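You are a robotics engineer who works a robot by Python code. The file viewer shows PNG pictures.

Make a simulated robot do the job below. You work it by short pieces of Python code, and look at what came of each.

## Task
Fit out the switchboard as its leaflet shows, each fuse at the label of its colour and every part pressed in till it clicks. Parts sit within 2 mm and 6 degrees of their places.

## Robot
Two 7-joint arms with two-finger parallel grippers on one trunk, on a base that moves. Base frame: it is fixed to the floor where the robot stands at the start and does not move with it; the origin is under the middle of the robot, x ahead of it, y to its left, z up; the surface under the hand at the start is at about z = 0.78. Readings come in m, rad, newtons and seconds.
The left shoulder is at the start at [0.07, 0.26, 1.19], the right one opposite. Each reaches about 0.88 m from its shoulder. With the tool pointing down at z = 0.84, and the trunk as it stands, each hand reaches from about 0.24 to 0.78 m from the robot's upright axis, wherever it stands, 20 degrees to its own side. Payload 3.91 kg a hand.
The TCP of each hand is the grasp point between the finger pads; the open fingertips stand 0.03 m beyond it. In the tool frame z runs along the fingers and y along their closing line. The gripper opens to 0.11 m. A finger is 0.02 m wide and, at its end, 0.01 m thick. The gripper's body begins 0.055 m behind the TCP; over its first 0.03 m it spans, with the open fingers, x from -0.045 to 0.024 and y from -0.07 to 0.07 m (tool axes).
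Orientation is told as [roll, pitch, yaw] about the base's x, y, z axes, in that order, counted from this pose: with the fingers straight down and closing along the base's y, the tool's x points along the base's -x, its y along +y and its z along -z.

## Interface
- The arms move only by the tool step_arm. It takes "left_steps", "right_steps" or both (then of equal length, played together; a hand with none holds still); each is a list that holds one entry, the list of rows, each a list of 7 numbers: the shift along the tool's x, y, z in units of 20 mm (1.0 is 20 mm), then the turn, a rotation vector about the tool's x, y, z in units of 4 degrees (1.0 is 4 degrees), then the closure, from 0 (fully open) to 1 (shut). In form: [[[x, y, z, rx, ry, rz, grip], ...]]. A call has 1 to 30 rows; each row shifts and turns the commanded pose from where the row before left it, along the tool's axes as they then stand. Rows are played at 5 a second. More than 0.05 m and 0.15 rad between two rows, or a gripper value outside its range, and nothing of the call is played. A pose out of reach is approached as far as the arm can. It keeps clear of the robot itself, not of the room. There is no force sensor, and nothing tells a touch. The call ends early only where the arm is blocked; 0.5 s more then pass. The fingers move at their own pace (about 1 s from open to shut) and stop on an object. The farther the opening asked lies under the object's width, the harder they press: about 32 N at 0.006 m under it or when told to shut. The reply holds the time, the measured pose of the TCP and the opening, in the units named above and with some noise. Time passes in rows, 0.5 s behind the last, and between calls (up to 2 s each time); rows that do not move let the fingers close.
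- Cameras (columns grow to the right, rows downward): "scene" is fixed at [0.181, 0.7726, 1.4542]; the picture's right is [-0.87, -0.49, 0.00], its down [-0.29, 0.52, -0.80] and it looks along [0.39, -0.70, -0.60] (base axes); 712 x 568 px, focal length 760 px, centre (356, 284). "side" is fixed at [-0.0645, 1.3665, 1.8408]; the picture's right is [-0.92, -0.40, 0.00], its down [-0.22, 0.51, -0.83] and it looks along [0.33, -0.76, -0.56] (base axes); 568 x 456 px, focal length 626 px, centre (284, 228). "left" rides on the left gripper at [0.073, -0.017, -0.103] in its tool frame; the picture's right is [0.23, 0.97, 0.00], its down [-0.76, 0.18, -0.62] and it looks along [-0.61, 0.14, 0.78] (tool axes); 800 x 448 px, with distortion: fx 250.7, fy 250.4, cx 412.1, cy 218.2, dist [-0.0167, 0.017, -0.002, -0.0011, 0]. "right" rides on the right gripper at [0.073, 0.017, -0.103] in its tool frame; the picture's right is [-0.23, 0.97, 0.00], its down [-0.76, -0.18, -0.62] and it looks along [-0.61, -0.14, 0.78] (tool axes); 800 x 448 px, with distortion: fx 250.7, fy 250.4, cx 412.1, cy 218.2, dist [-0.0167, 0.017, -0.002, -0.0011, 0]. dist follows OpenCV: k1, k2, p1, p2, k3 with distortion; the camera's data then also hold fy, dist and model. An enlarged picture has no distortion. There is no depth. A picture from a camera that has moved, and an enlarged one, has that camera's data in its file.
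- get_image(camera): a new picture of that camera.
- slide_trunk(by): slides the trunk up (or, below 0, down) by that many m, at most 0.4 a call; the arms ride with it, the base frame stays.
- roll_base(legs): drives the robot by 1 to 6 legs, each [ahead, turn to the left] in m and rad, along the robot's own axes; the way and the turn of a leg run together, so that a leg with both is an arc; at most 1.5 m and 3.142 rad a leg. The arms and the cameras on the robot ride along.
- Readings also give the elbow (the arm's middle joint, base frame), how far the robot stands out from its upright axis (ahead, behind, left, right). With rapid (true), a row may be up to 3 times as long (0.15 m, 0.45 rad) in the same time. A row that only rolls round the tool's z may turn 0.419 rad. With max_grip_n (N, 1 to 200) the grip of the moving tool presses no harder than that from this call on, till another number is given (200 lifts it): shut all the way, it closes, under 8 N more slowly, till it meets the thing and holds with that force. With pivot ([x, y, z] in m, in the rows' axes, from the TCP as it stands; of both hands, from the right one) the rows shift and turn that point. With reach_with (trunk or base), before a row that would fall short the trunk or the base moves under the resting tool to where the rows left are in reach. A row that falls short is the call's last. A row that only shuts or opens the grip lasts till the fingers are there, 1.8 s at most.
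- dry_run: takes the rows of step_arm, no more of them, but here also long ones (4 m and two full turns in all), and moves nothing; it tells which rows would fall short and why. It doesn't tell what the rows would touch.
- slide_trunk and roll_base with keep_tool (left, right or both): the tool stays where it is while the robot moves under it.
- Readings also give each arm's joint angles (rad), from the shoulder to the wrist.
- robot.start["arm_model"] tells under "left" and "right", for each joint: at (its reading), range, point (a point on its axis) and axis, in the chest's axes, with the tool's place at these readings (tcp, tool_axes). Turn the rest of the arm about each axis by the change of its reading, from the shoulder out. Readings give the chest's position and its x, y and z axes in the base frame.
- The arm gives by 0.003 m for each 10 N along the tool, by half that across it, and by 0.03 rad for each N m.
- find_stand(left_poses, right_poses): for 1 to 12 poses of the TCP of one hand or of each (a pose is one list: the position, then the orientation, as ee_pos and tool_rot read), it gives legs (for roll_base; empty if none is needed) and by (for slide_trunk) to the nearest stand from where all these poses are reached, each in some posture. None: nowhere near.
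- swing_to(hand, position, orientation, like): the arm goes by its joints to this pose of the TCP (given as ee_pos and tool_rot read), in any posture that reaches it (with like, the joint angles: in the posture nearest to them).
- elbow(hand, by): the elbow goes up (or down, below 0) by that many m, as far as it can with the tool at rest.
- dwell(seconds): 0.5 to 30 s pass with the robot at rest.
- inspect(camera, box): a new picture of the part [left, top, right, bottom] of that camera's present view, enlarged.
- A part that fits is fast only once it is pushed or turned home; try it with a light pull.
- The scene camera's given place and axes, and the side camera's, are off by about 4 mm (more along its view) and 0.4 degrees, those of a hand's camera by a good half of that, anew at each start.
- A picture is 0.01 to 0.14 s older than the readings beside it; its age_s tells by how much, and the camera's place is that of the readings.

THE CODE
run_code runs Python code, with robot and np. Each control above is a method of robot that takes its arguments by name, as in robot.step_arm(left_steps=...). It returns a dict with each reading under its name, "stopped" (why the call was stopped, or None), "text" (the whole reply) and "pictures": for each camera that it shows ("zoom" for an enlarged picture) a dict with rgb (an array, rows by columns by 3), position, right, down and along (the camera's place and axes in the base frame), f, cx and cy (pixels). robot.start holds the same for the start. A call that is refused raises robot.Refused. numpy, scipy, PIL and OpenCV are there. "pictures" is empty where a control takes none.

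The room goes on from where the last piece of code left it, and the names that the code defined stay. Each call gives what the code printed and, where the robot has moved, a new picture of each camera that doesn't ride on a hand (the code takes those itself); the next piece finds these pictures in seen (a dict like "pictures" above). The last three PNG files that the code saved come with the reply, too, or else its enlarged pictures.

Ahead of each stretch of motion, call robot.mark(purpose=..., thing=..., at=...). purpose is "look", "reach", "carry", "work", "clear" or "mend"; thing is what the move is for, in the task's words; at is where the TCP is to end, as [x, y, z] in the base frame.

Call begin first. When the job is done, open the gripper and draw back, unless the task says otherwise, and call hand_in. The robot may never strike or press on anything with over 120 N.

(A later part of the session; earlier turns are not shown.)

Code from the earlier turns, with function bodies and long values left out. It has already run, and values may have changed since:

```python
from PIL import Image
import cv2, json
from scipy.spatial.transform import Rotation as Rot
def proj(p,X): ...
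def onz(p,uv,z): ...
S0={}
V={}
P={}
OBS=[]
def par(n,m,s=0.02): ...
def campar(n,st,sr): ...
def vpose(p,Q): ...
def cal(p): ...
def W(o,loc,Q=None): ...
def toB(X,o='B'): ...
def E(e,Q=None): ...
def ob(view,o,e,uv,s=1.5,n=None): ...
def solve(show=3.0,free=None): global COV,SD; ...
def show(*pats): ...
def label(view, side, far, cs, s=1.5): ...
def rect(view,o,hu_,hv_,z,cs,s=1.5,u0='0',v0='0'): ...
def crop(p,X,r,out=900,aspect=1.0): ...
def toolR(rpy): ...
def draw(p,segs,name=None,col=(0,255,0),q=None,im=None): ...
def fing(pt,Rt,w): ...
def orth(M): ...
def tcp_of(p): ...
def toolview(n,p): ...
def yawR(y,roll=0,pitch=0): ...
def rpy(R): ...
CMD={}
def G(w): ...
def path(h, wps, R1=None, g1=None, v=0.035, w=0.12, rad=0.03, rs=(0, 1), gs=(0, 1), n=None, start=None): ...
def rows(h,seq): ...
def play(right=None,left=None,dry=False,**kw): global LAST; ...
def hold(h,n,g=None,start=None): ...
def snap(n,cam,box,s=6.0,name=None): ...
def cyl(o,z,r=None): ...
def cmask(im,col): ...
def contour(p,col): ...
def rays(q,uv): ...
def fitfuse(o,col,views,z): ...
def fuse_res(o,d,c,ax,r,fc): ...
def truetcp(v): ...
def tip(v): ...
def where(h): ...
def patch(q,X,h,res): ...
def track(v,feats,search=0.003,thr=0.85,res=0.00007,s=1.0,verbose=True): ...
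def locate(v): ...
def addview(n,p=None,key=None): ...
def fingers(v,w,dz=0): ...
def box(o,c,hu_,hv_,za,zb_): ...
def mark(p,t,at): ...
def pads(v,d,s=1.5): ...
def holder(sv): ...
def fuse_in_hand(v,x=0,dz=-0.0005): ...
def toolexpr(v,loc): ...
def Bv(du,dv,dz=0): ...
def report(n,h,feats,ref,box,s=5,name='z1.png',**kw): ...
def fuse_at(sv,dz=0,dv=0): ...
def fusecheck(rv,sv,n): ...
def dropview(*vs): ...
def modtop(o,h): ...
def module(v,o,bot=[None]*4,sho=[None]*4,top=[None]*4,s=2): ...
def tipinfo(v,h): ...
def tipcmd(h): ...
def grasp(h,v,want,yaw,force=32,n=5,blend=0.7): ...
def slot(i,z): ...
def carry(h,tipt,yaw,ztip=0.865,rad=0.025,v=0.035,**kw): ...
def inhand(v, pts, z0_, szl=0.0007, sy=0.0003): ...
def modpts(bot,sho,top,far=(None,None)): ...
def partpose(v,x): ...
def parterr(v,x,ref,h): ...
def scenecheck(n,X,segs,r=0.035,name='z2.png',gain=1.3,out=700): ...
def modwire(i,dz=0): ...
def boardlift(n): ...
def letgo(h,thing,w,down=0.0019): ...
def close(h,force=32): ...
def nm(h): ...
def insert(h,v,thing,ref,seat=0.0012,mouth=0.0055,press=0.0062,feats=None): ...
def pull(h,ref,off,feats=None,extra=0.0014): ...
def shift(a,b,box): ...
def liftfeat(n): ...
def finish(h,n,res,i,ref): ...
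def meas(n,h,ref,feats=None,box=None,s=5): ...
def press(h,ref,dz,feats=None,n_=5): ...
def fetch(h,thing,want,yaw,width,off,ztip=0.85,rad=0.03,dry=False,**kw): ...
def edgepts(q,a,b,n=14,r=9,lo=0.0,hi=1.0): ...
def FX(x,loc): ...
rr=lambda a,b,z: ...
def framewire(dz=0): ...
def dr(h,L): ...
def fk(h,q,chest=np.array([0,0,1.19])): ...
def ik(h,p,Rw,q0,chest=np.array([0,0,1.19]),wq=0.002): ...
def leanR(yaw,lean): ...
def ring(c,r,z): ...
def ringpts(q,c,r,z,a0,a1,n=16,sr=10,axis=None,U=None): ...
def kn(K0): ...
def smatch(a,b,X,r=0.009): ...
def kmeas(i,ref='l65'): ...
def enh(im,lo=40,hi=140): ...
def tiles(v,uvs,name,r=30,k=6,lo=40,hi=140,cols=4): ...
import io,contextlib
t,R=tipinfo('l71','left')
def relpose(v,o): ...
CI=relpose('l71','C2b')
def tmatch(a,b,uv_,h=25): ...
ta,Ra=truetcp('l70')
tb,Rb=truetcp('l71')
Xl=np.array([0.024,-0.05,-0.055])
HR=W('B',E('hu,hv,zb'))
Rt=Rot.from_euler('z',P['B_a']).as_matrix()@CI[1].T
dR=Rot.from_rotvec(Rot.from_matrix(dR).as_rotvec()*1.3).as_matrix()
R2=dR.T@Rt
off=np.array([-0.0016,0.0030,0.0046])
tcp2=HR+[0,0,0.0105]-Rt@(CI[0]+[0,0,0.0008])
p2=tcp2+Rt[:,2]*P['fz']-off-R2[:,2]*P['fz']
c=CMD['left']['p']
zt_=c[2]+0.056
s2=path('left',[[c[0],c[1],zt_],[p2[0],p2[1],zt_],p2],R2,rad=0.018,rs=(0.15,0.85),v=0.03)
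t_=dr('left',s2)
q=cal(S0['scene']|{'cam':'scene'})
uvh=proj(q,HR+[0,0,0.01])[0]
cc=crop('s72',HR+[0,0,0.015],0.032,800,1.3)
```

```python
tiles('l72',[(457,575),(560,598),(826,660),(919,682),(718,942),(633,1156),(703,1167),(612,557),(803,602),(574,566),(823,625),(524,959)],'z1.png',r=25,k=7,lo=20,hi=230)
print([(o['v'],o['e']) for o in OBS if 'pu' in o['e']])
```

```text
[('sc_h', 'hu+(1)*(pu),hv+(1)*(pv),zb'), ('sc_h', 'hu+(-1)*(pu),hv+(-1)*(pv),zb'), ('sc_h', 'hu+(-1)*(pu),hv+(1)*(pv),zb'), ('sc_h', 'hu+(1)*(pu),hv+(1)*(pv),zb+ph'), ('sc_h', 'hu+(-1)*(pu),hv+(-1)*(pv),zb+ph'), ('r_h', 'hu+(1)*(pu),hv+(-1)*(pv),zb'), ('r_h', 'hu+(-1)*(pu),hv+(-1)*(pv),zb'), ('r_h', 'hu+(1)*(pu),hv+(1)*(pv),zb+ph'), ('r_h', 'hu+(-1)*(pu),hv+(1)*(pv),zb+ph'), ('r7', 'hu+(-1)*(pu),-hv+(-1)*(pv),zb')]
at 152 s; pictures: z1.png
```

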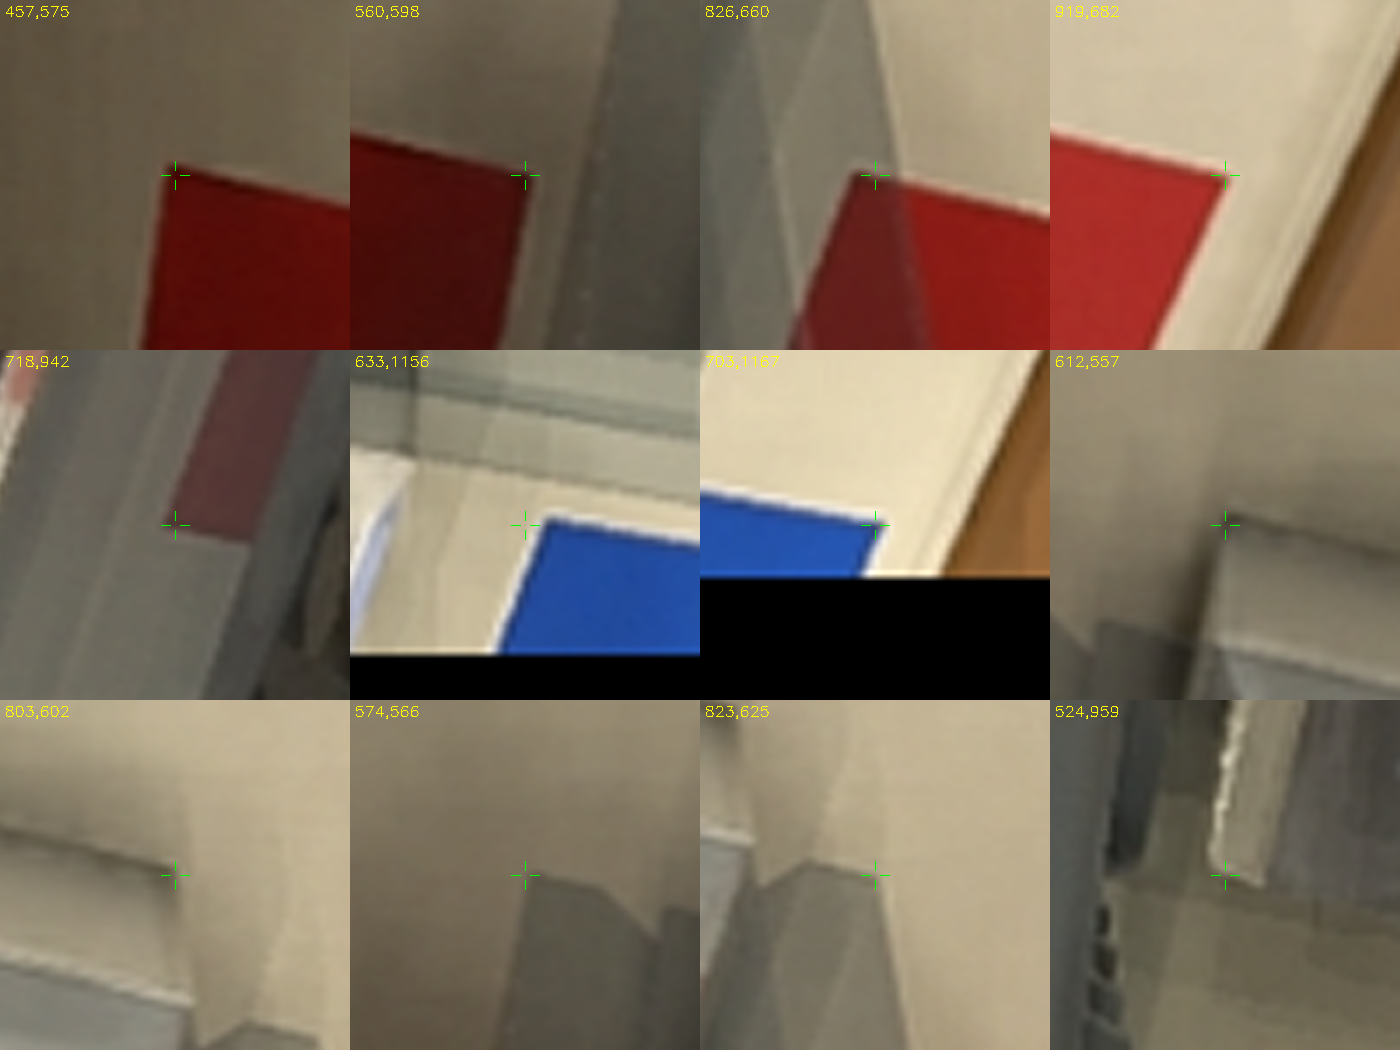

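```python
for e,uv_ in [('hu-lo-lh,hv+lw,zb',(455.4,573.3)),('hu-lo+lh,hv+lw,zb',(561.3,598.1)),('hu+lo-lh,hv+lw,zb',(822.6,659.4)),('hu+lo+lh,hv+lw,zb',(919.7,682.1)),('hu+lo-lh,hv-lw,zb',(716.4,942.7)),('hu+lo-lh,-hv+lw,zb',(635.9,1155)),('hu+lo+lh,-hv+lw,zb',(704.7,1166.7))]: ob('l72','B',e,uv_,1.0)
locate('l72'); t,R=tipinfo('l72','left')
q=cal('l72')
print('base corners',[ (1000*(toB(onz(q,u_,P['zb']))-[P['hu'],P['hv'],P['zb']])).round(2) for u_ in[(611.9,555.9),(803.1,601.3)]])
def cpose(v,ci=None):
    ci=ci or CI; t,R=truetcp(v); return t+R@ci[0],R@ci[1]
def cbox(p,R):
    r=lambda a,b,z: np.array([[a*i,b*j,z] for i,j in[(1,1),(1,-1),(-1,-1),(-1,1),(1,1)]])@R.T+p
    lo_,hi_=r(P['Cub'],P['Cvb'],0),r(P['Cu'],P['Cv'],P['Ch'])
    return [lo_,hi_]+[np.array([lo_[i],hi_[i]]) for i in range(4)]+[np.array([[0,P['rbv'],P['Ch']],[0,P['rbv'],P['Ch']+P['rbh']],[0,-P['rbv'],P['Ch']+P['rbh']]])@R.T+p]
def cerr(v,ref,ci=None):
    p,R=cpose(v,ci); e=toB(p)-toB(ref); a=np.degrees(Rot.from_matrix(Rot.from_euler('z',-P['B_a']).as_matrix()@R).as_rotvec()); print('cover-place',(1000*e).round(2),'rot(u,v,z)',a.round(2)); return e,a
cerr('l72',HR)
p,R=cpose('l72'); base=box('B',(P['hu'],P['hv']),P['pu'],P['pv'],P['zb'],P['zb']+P['ph'])
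cc=crop('s72',HR+[0,0,0.015],0.028,900,1.4); im=np.clip(cc['rgb']*1.4,0,255).astype(np.uint8); Image.fromarray(im).save('z1.png')
im=draw(cc,base,None,(255,0,255),im=im.copy()); draw(cc,cbox(p,R)+fingers('l72',0.0262),'z2.png',im=im)
cl=crop('l72',HR+[0,0,0.015],0.04,1000,1.0); im=draw(cl,base,None,(255,0,255)); draw(cl,cbox(p,R),'z3.png',im=im)
```

```text
l72 pose fix [ 0.01  0.28 -0.48 -0.33 -0.03 -0.39] rms 1.36
tip [ 0.5105 -0.126   0.8196] [  0.12  -8.32 -99.23] tip-cmd [-3.44  3.53  4.63]
base corners [array([-10.99,  27.89,   0.  ]), array([11.02, 27.99,  0.  ])]
cover-place [-1.92  0.33 11.32] rot(u,v,z) [-0.12  0.13  0.03]
at 152 s; pictures: z1.png, z2.png, z3.png
```

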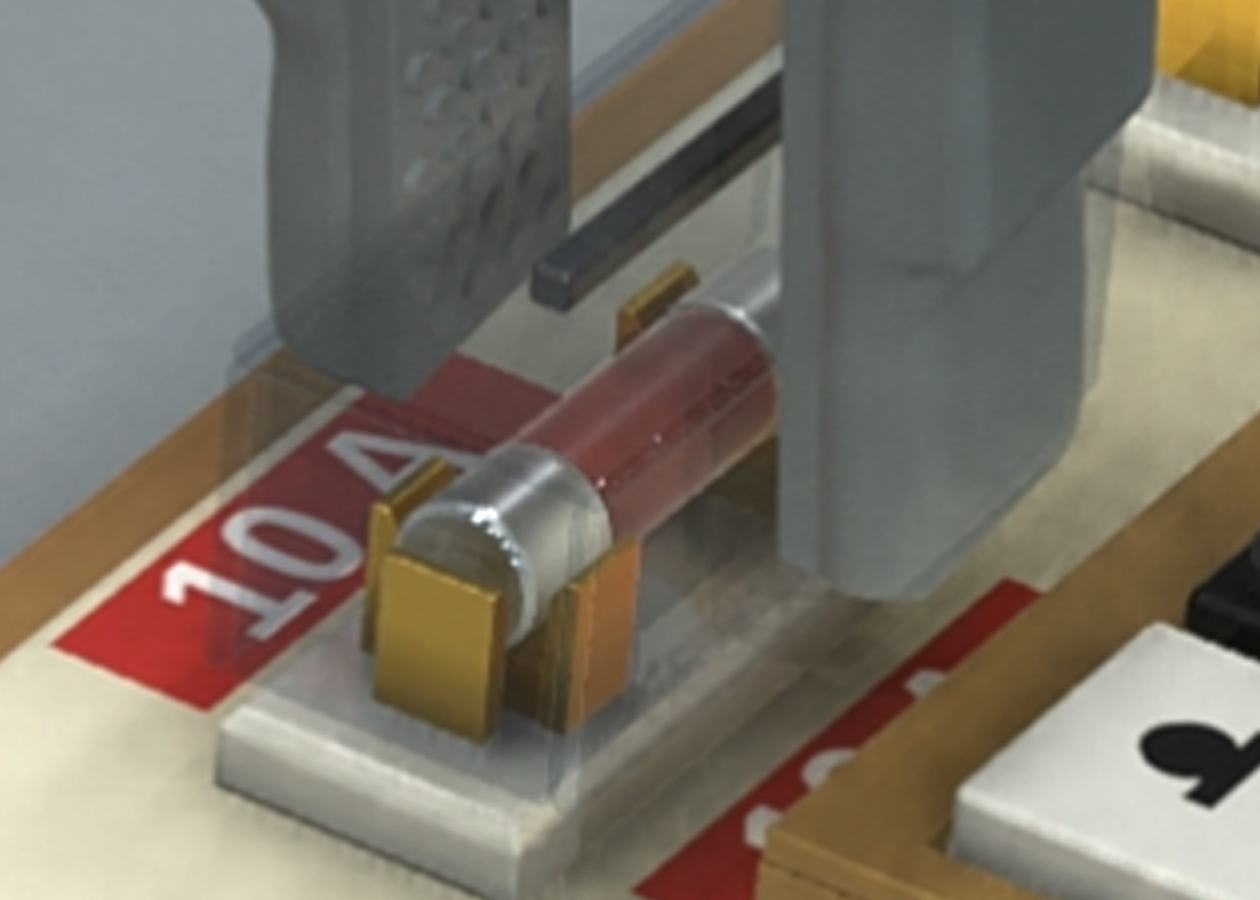

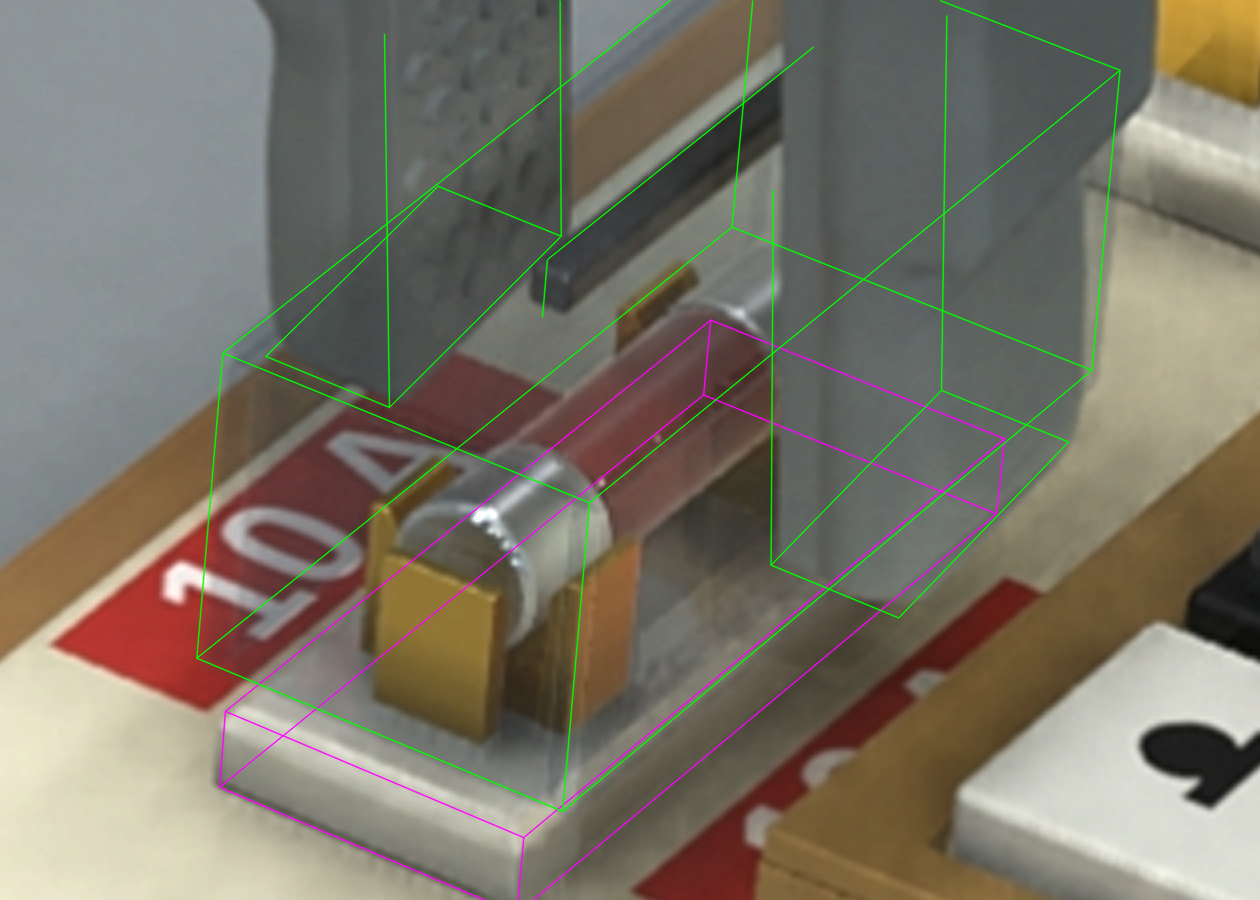

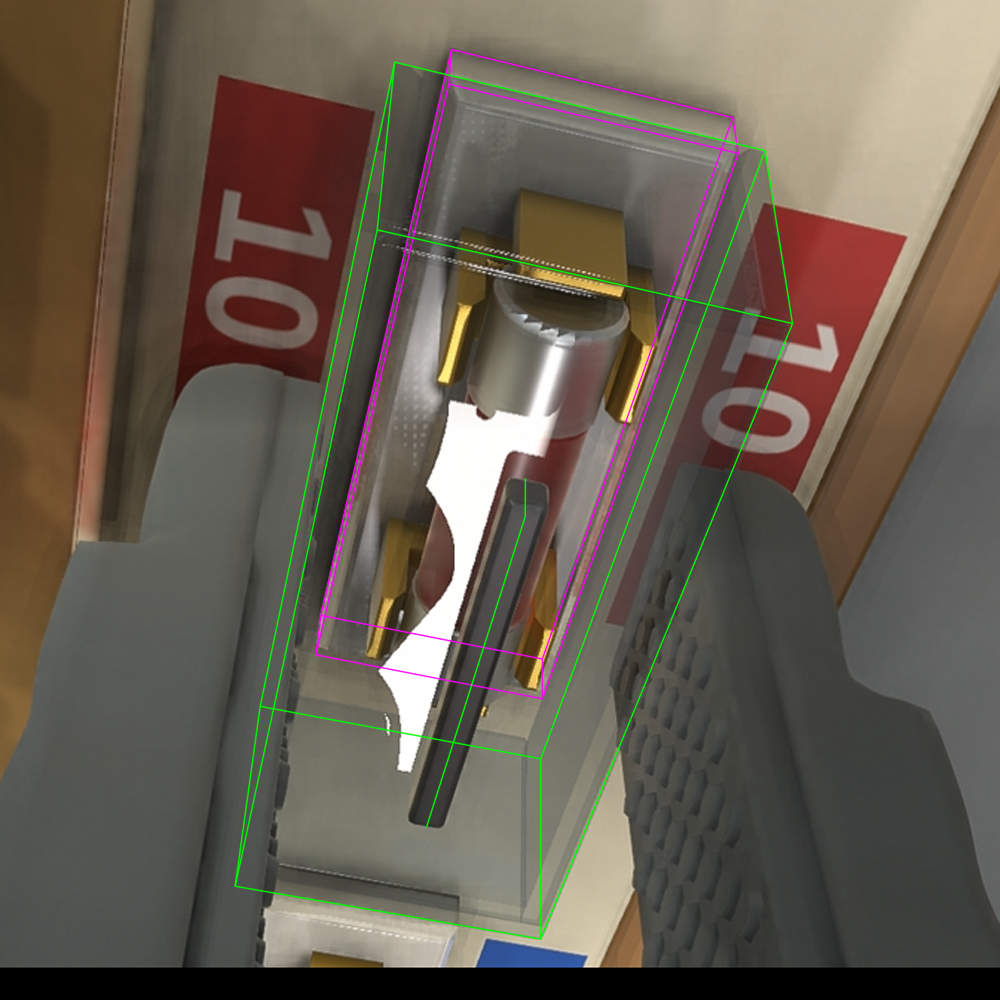

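```python
c=CMD['left']['p']; d=Bv(0.0018,-0.0002,-0.0068)
mark('work','clear cover',c+d-[0,0,0.0045])
play(left=path('left',[c+d*[1,1,0.25],c+d],n=4))
CF=[('B',e,'l72',h_) for e,h_ in [('hu-lo-lh,hv+lw,zb',.003),('hu-lo+lh,hv+lw,zb',.0015),('hu+lo+lh,hv+lw,zb',.003),('hu-lo,hv+0.008,zb',.004),('hu+lo+0.003,hv+0.008,zb',.003),('hu+lo+0.003,hv+0.001,zb',.003),('0.0283,0.0835,zb+0.02',.003),('0.009,2.5*pit,zb+s5z+mh2',.005),('0,1.5*pit+0.008,zk-0.002',.004),('0.017,1.5*pit+0.009,zk',.004),('0.017,1.5*pit-0.009,zk',.004),('0.017,0.5*pit-0.009,zk',.004)]]
def cmeas(i,ref,place=None,h='left',feats=None,bx=[290,0,600,235]):
    place=HR if place is None else place; v=f'{h[0]}{i}'; s=f's{i}'
    uvh=proj(cal(S0['scene']|{'cam':'scene'}),place+[0,0,0.01])[0]
    snap(s,'scene',[uvh[0]-55,uvh[1]-50,uvh[0]+55,uvh[1]+35],6); snap(v,h,bx,5)
    k=V[v]['key']; k0=V[ref]['key']
    for a in 'tr':
        for j in range(3): P[f'{k}_{a}{j}']=P[f'{k0}_{a}{j}']
    track(v,feats or CF); locate(v); track(v,feats or CF); locate(v); t,R=tipinfo(v,h); e,a=cerr(v,place)
    p,R=cpose(v); bs=box('B',toB(place)[:2],P['pu'],P['pv'],P['zb'],P['zb']+P['ph'])
    cc=crop(s,place+[0,0,0.012],0.028,800,1.4); im=np.clip(cc['rgb']*1.4,0,255).astype(np.uint8); Image.fromarray(im).save('z1.png')
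    draw(cc,cbox(p,R),'z2.png',im=im.copy())
    cl=crop(v,place+[0,0,0.010],0.042,1000,1.0); draw(cl,cbox(p,R)[:1]+cbox(p,R)[-1:],'z3.png'); return e,a
cmeas(73,'l72')
```

```text
t=153.1 left n=4 cmd=[ 0.5163 -0.126   0.8379] [  0.   -7.9 -99.2] err(mm)=[-2.2  2.3  3.8] rot=[  0.1  -8.4 -99.2] w=0.0262 q=[1.56, -0.302, -1.955, 1.066, -1.087, 0.215, 1.267]
l73 tcp [ 0.5132 -0.123   0.8431] err [-3.13  3.02  5.21] rpy [  0.08  -8.33 -99.21]
l73 tracked 7 of 12 shift [-0.09  0.02  0.  ] sd [0.08 0.03 0.  ]
l73 pose fix [ 0.12  0.26 -0.47  0.09 -0.17  0.37] rms 0.6
l73 tracked 7 of 12 shift [-0. -0.  0.] sd [0.07 0.02 0.  ]
l73 pose fix [ 0.12  0.26 -0.47  0.08 -0.17  0.36] rms 0.6
tip [ 0.5128 -0.1272  0.813 ] [  0.09  -8.32 -99.19] tip-cmd [-2.85  2.87  4.77]
cover-place [ 0.56 -0.43  4.66] rot(u,v,z) [-0.12  0.16  0.06]
at 153 s; pictures: scene, side, z1.png, z2.png, z3.png
```

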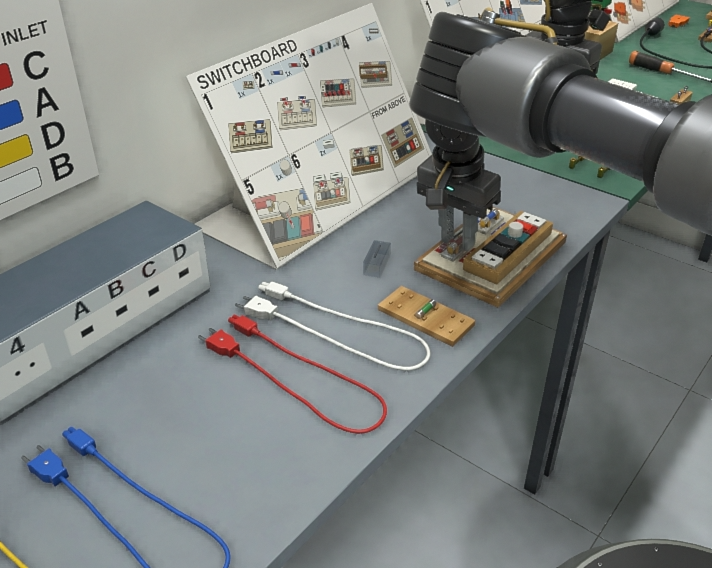

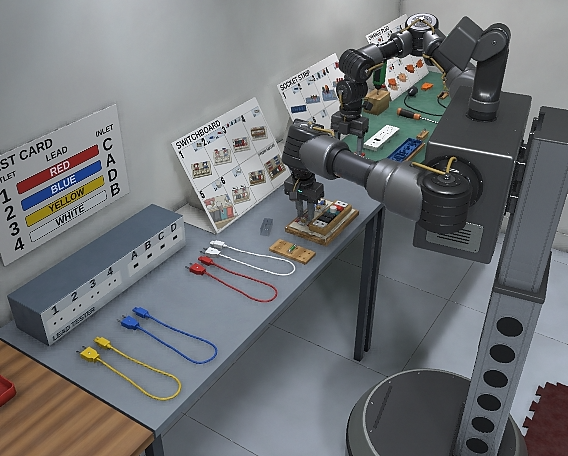

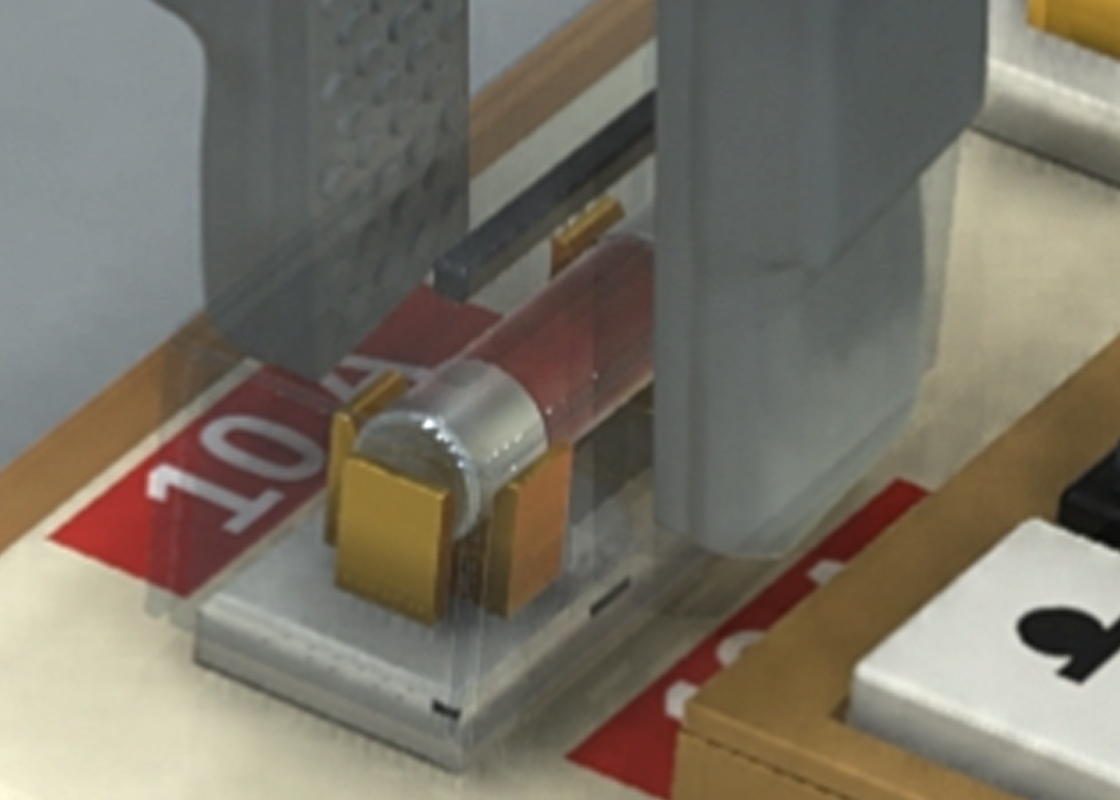

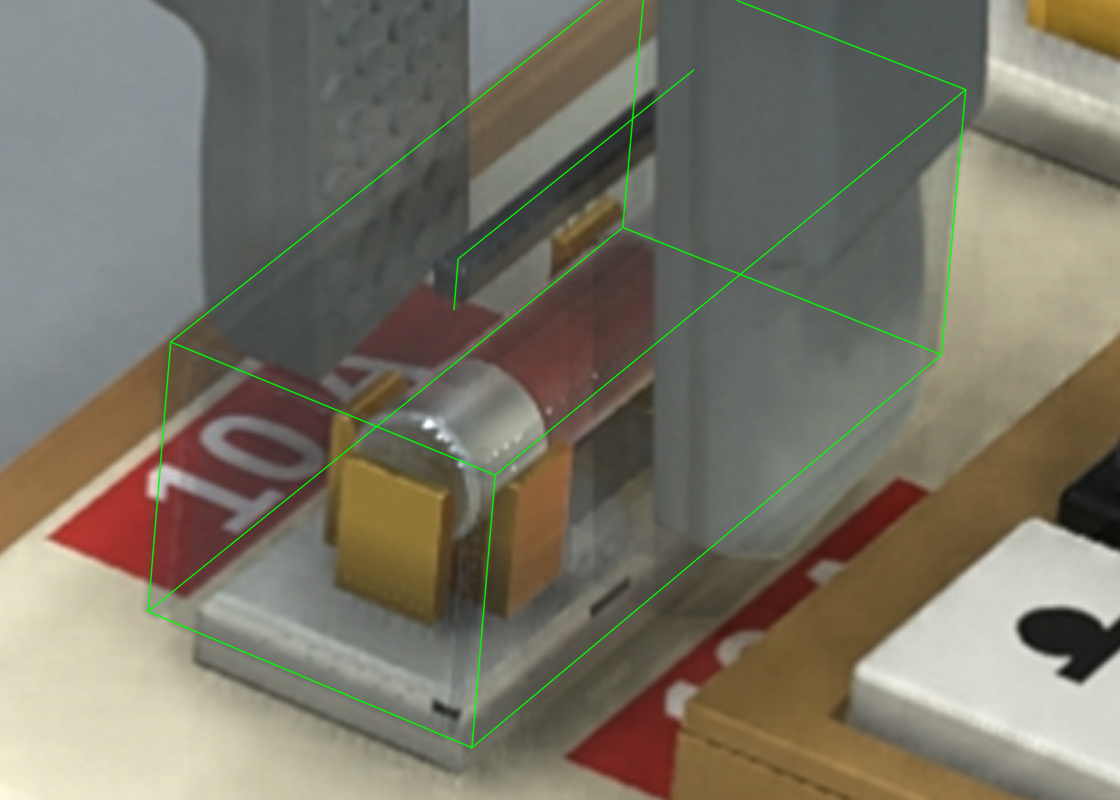

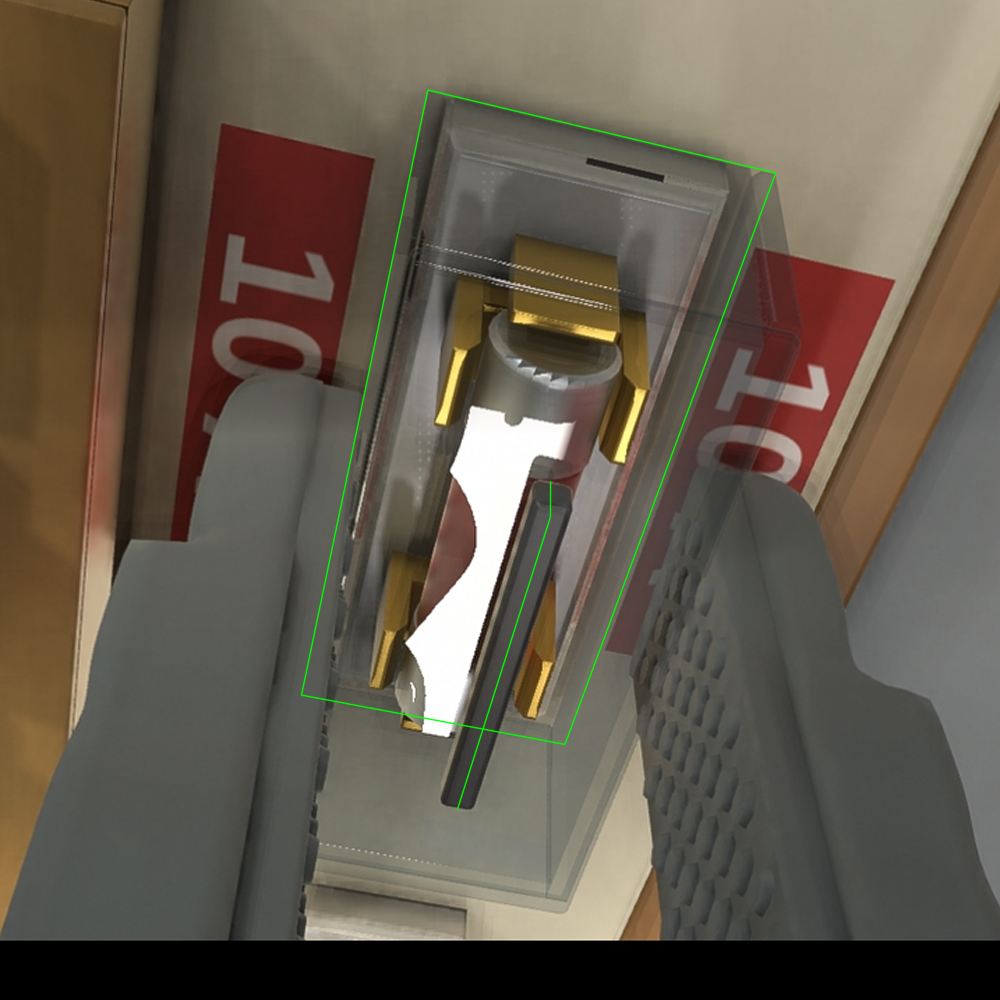

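```python
c=CMD['left']['p']; d=Bv(-0.0005,0.0002,-0.0103)
mark('work','clear cover',c+d)
play(left=path('left',[c+d*[1,1,0.15],c+d],n=6))
cmeas(74,'l73')
```

```text
t=154.6 left n=6 cmd=[ 0.5159 -0.1257  0.8276] [  0.   -7.9 -99.2] err(mm)=[-2.8  1.1 10.5] rot=[  0.2  -8.4 -99.2] w=0.0262 q=[1.552, -0.304, -1.958, 1.059, -1.084, 0.211, 1.262]
l74 tcp [ 0.5132 -0.1217  0.8387] err [-2.68  3.99 11.07] rpy [  0.23  -8.28 -99.14]
l74 tracked 6 of 12 shift [0.62 0.92 0.  ] sd [0.18 0.08 0.  ]
l74 pose fix [-0.52 -0.15  0.46  0.   -0.21  0.11] rms 0.45
l74 tracked 6 of 12 shift [-0.  0.  0.] sd [0.06 0.03 0.  ]
l74 pose fix [-0.52 -0.16  0.44 -0.01 -0.22  0.11] rms 0.48
tip [ 0.5122 -0.1263  0.8094] [  0.25  -8.28 -99.14] tip-cmd [-2.96  3.44 11.54]
cover-place [-0.12  0.32  1.13] rot(u,v,z) [-0.08  0.01  0.13]
at 155 s; pictures: scene, side, z1.png, z2.png, z3.png
```

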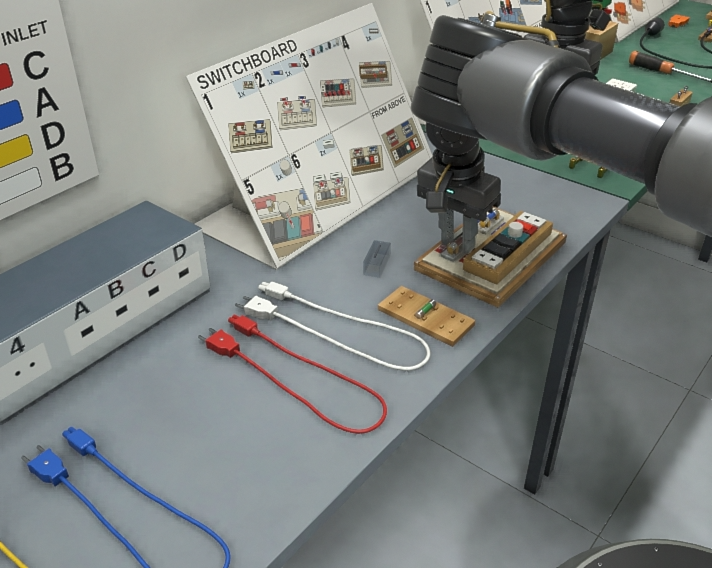

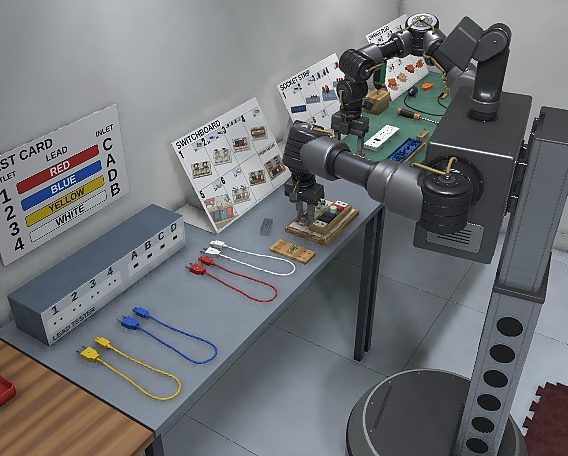

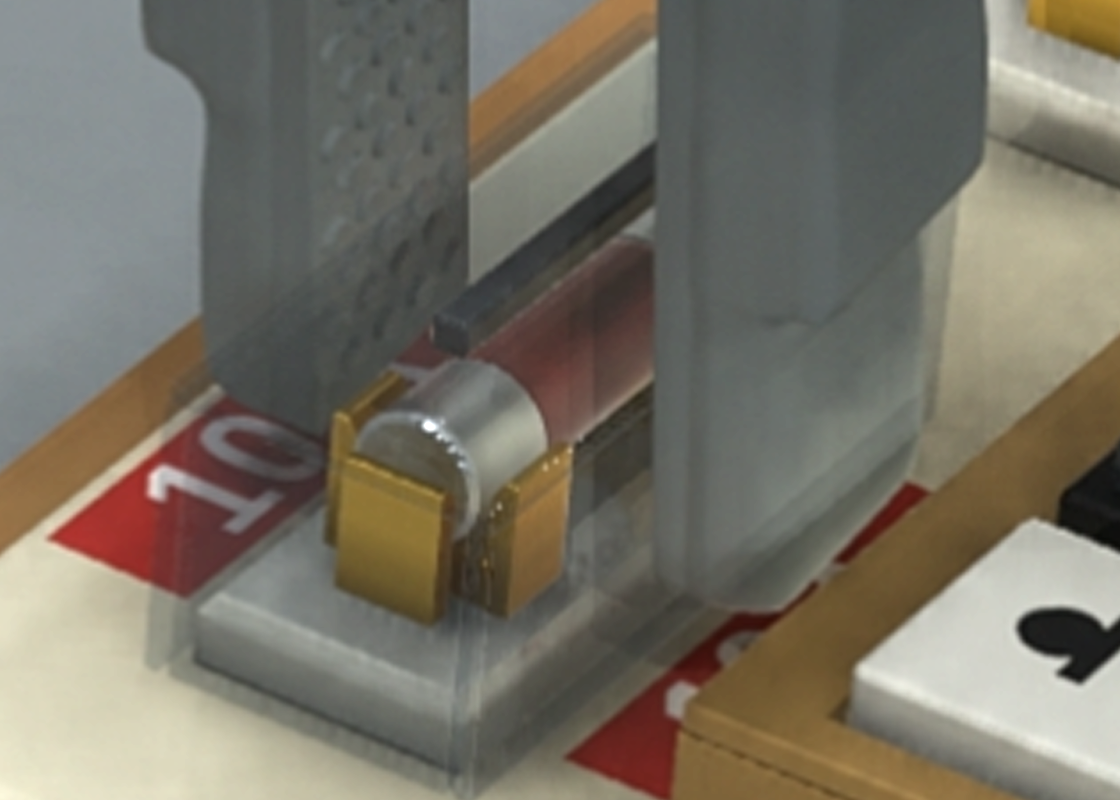

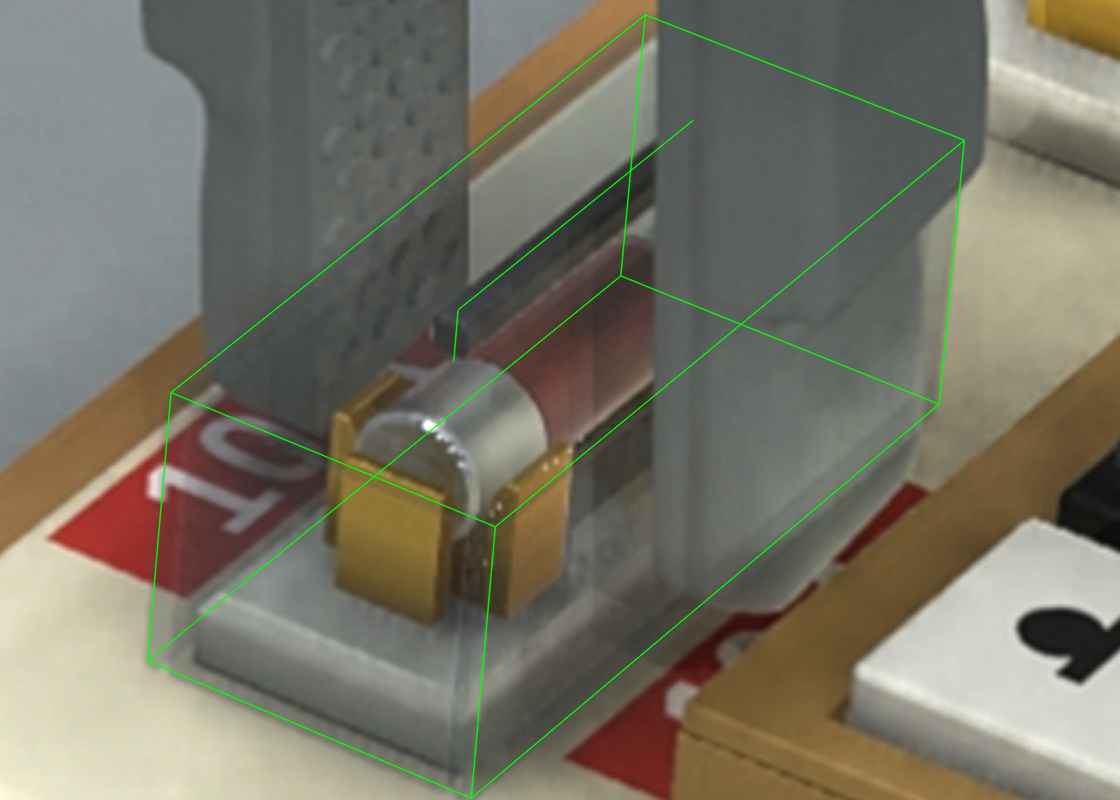

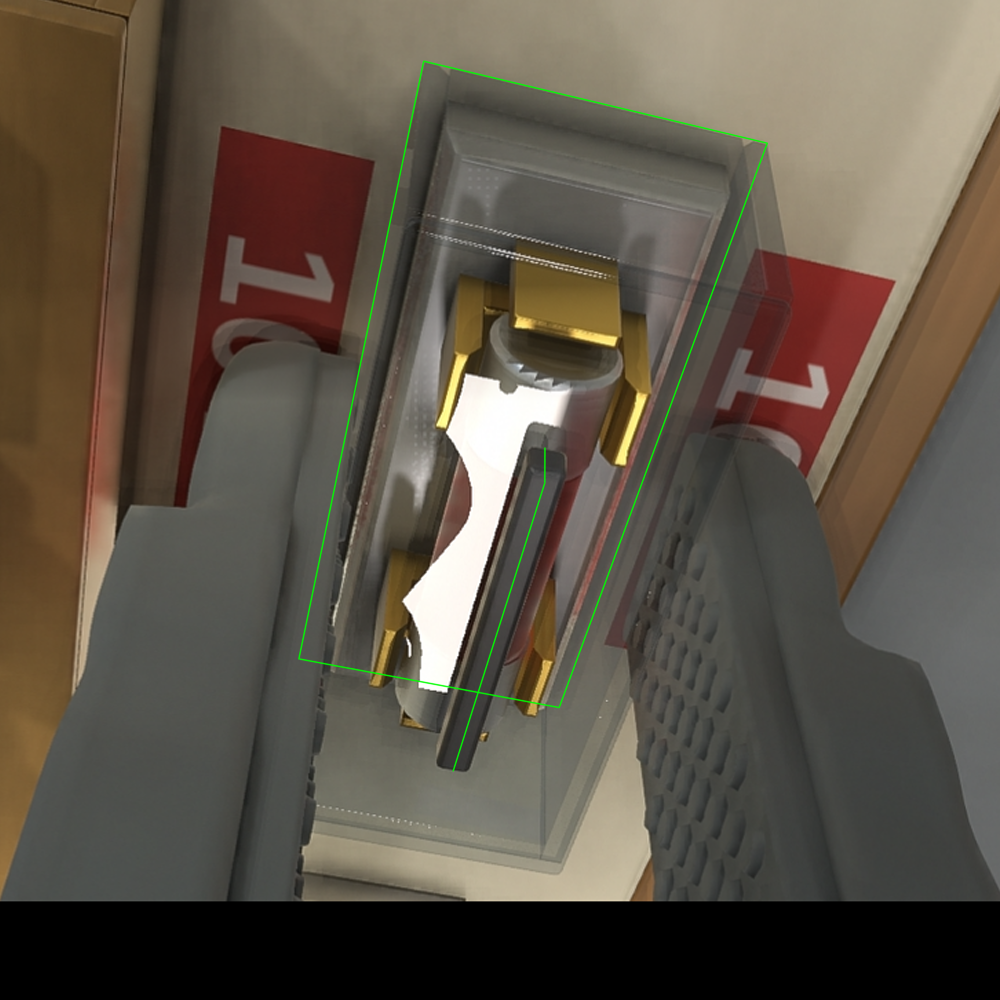

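```python
c=CMD['left']['p']; d=Bv(0,0,0.0100)
mark('work','clear cover',c+d)
play(left=path('left',[c+d],n=4))
cmeas(75,'l74')
snap('s75b','scene',[410,195,570,310],6)
def rise2(a,b,pts):
    q=cal(b); q0=cal(a); out=[]
    for e in pts:
        X=W('B',E(e)); t=patch(q0,X,0.006,0.0001); im=patch(q,X,0.011,0.0001)
        if t is None or im is None: continue
        m=cv2.matchTemplate(im,t,cv2.TM_CCOEFF_NORMED); i,j=np.unravel_index(m.argmax(),m.shape)
        if m[i,j]>0.8:
            d=np.array([i-(m.shape[0]-1)/2,j-(m.shape[1]-1)/2])*0.1; r=X-q['position']; k=r[:2]/-r[2]; out.append((e,round(float(d@k/(k@k)),1)))
    print('rise',out)
RP=['hu+lo,hv+0.018,zb','hu+lo,-hv+0.018,zb','0.009,2.5*pit,zb+0.025','-0.009,2.5*pit,zb+0.025','0.009,-2.5*pit,zb+0.025','-0.009,-2.5*pit,zb+0.025','0,-0.5*pit,zb+0.04']
rise2('s70b','s75b',RP)
```

```text
t=155.6 left n=4 cmd=[ 0.5159 -0.1257  0.8376] [  0.   -7.9 -99.2] err(mm)=[-3.4  2.7  2.7] rot=[  0.4  -8.  -99.1] w=0.0262 q=[1.557, -0.304, -1.953, 1.072, -1.091, 0.204, 1.271]
l75 tcp [ 0.5119 -0.1223  0.8403] err [-3.92  3.41  2.69] rpy [  0.4   -7.92 -99.28]
l75 tracked 7 of 12 shift [-1.17 -1.28  0.  ] sd [0.45 0.15 0.  ]
l75 pose fix [ 0.55  0.15 -1.37 -0.22  0.04  0.67] rms 0.78
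l75 tracked 6 of 12 shift [0.01 0.   0.  ] sd [0.06 0.08 0.  ]
l75 pose fix [ 0.54  0.26 -1.15 -0.17  0.08  0.48] rms 0.68
tip [ 0.5122 -0.1263  0.8094] [  0.39  -7.93 -99.25] tip-cmd [-3.04  3.43  1.53]
cover-place [-0.17  0.35  1.13] rot(u,v,z) [ 0.27 -0.14  0.04]
rise [('hu+lo,hv+0.018,zb', 1.4), ('0.009,2.5*pit,zb+0.025', 1.3), ('-0.009,2.5*pit,zb+0.025', 1.2), ('0.009,-2.5*pit,zb+0.025', 0.5), ('-0.009,-2.5*pit,zb+0.025', 0.5)]
at 156 s; pictures: scene, side, z1.png, z2.png, z3.png
```

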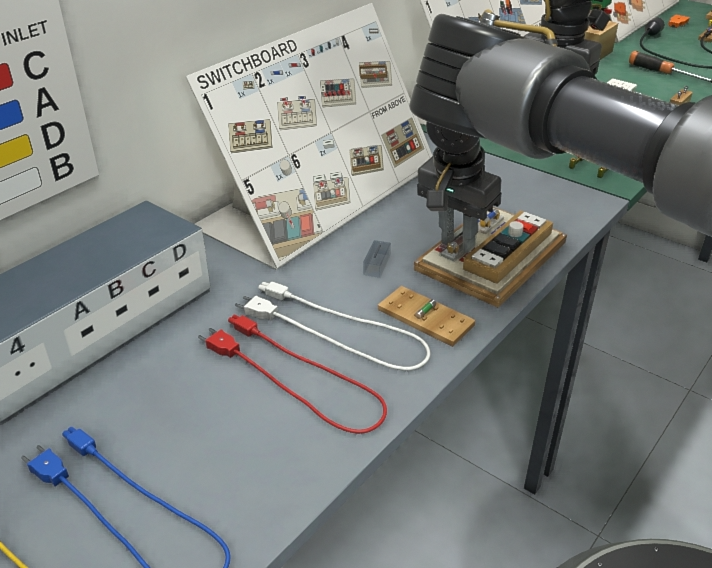

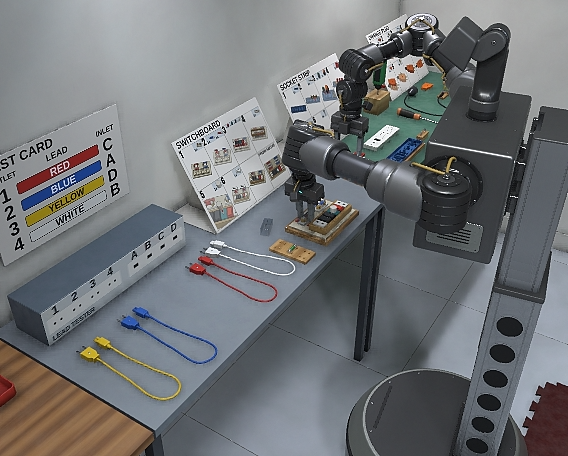

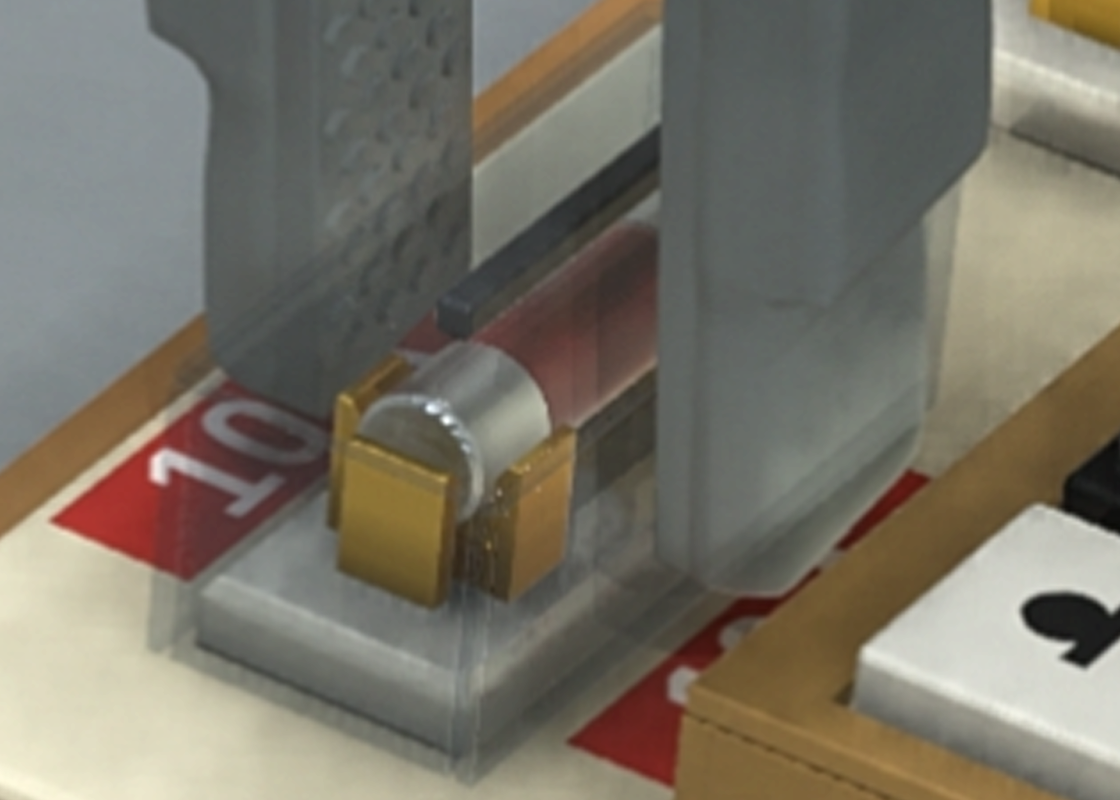

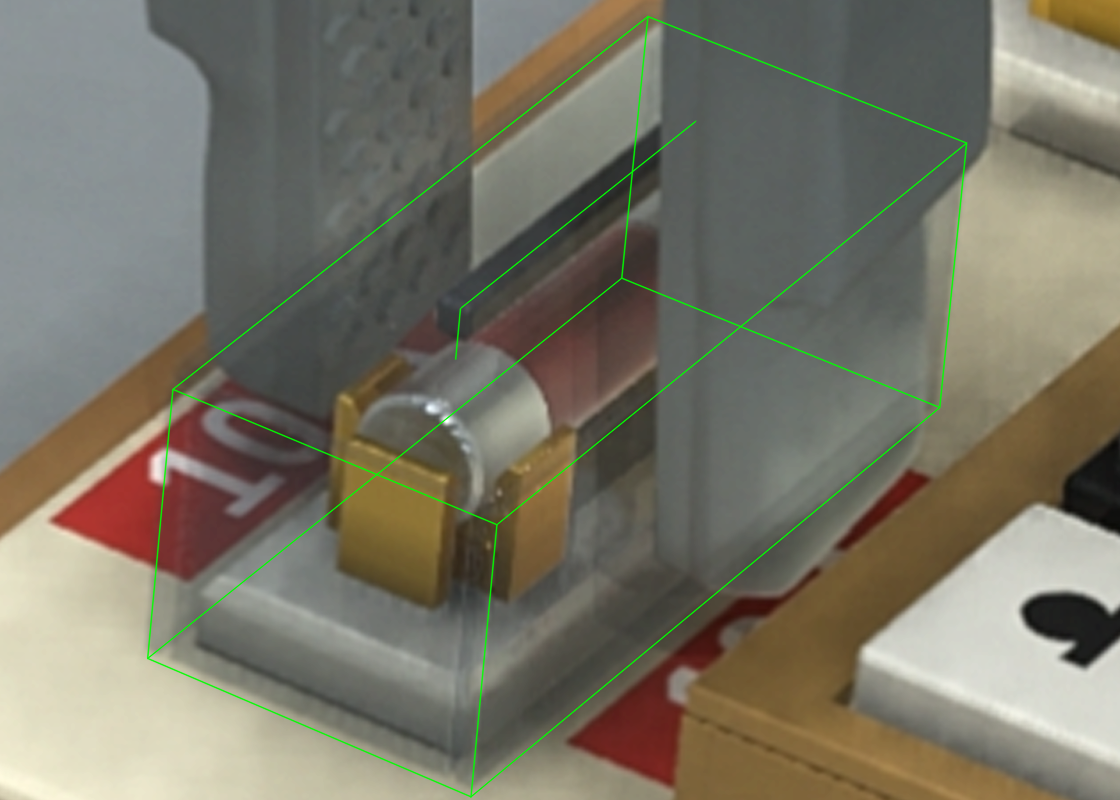

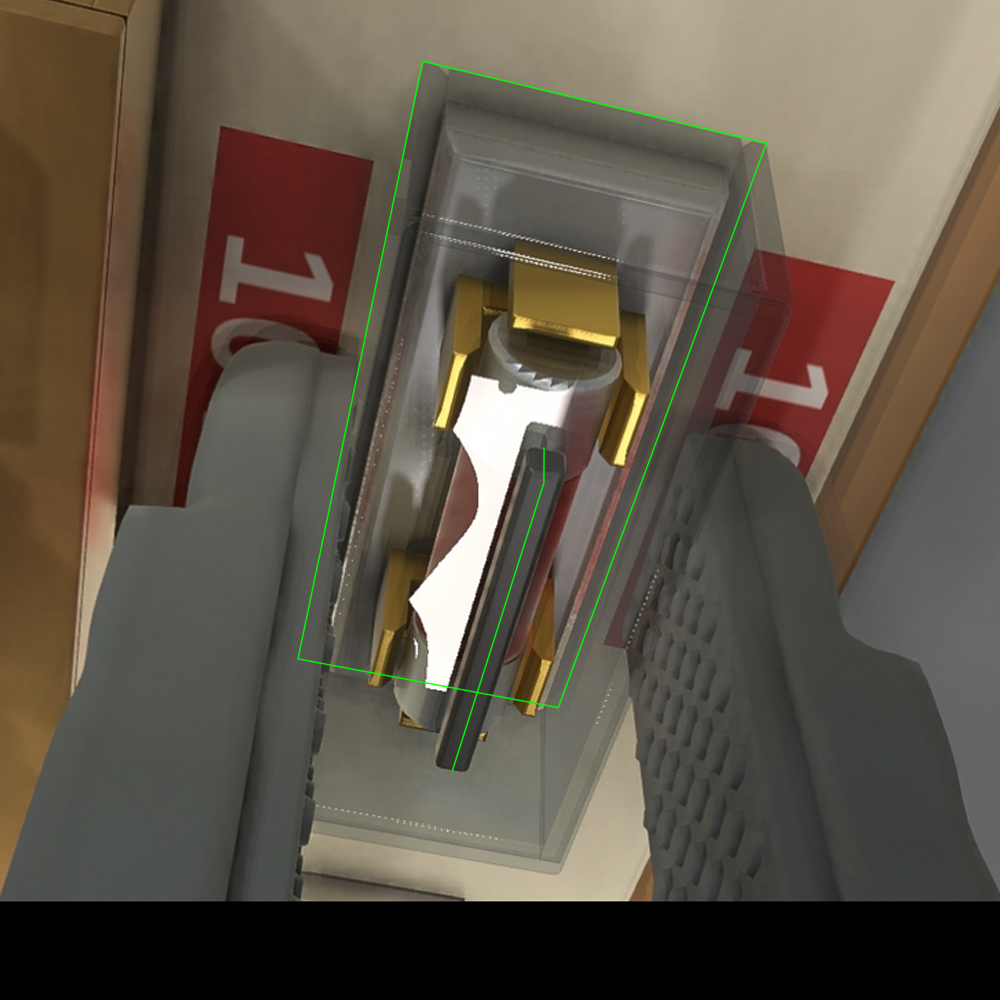

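```python
qs=cal(S0['scene']|{'cam':'scene'}); q0=np.array(LAST['left_joint angles']); C1=W('C1',[0,0,P['z0']]); HB=W('B',E('hu,-hv,zb'))
def sight(h,q):
    t,R,pts=fk(h,q); L=np.array(pts[1:]+[t]); S=np.vstack([np.linspace(a,b,12) for a,b in zip(L,L[1:])]); out=[]
    for X in(C1,HB,W('B',[-0.03,0.08,0.8])):
        d=X-qs['position']; d/=np.linalg.norm(d); out.append(np.linalg.norm(np.cross(S-qs['position'],d),axis=1).min())
    return np.round(out,3),S
R1r=yawR(np.degrees(P['C1_a'])+90); pr=C1+[0,0,0.024+P['fz']]
qr,e=ik('right',pr,R1r,np.array(LAST['right_joint angles'])); print(qr.round(2),e); _,Sr=sight('right',qr)
for p in [(0.55,0.15,1.0),(0.58,0.2,1.0),(0.58,0.2,1.06),(0.55,0.22,1.1),(0.6,0.25,0.98)]:
    q,e=ik('left',np.array(p),yawR(-90),q0); s,S=sight('left',q); print(p,q.round(2),round(e,4),s,np.linalg.norm(S[:,None]-Sr[None],axis=2).min().round(3))
print(sight('left',q0)[0], sight('right',qr)[0])
```

```text
[ 1.64 -0.08 -2.22  1.03 -1.02  0.38  0.96] 7.827010867745414e-05
(0.55, 0.15, 1.0) [ 1.92  0.31 -1.91  1.62 -1.33  0.32  1.3 ] 0.0 [0.067 0.094 0.126] 0.202
(0.58, 0.2, 1.0) [ 1.93  0.37 -1.97  1.51 -1.32  0.35  1.12] 0.0 [0.098 0.086 0.117] 0.249
(0.58, 0.2, 1.06) [ 2.02  0.35 -1.94  1.47 -1.41  0.44  1.07] 0.0 [0.124 0.107 0.136] 0.249
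(0.55, 0.22, 1.1) [ 2.12  0.43 -1.92  1.6  -1.46  0.49  1.11] 0.0 [0.123 0.113 0.139] 0.271
(0.6, 0.25, 0.98) [ 1.9   0.43 -2.04  1.42 -1.29  0.35  0.98] 0.0 [0.115 0.071 0.103] 0.299
[0.131 0.042 0.098] [0.044 0.159 0.19 ]
at 156 s; pictures: none, as the robot has not moved
```

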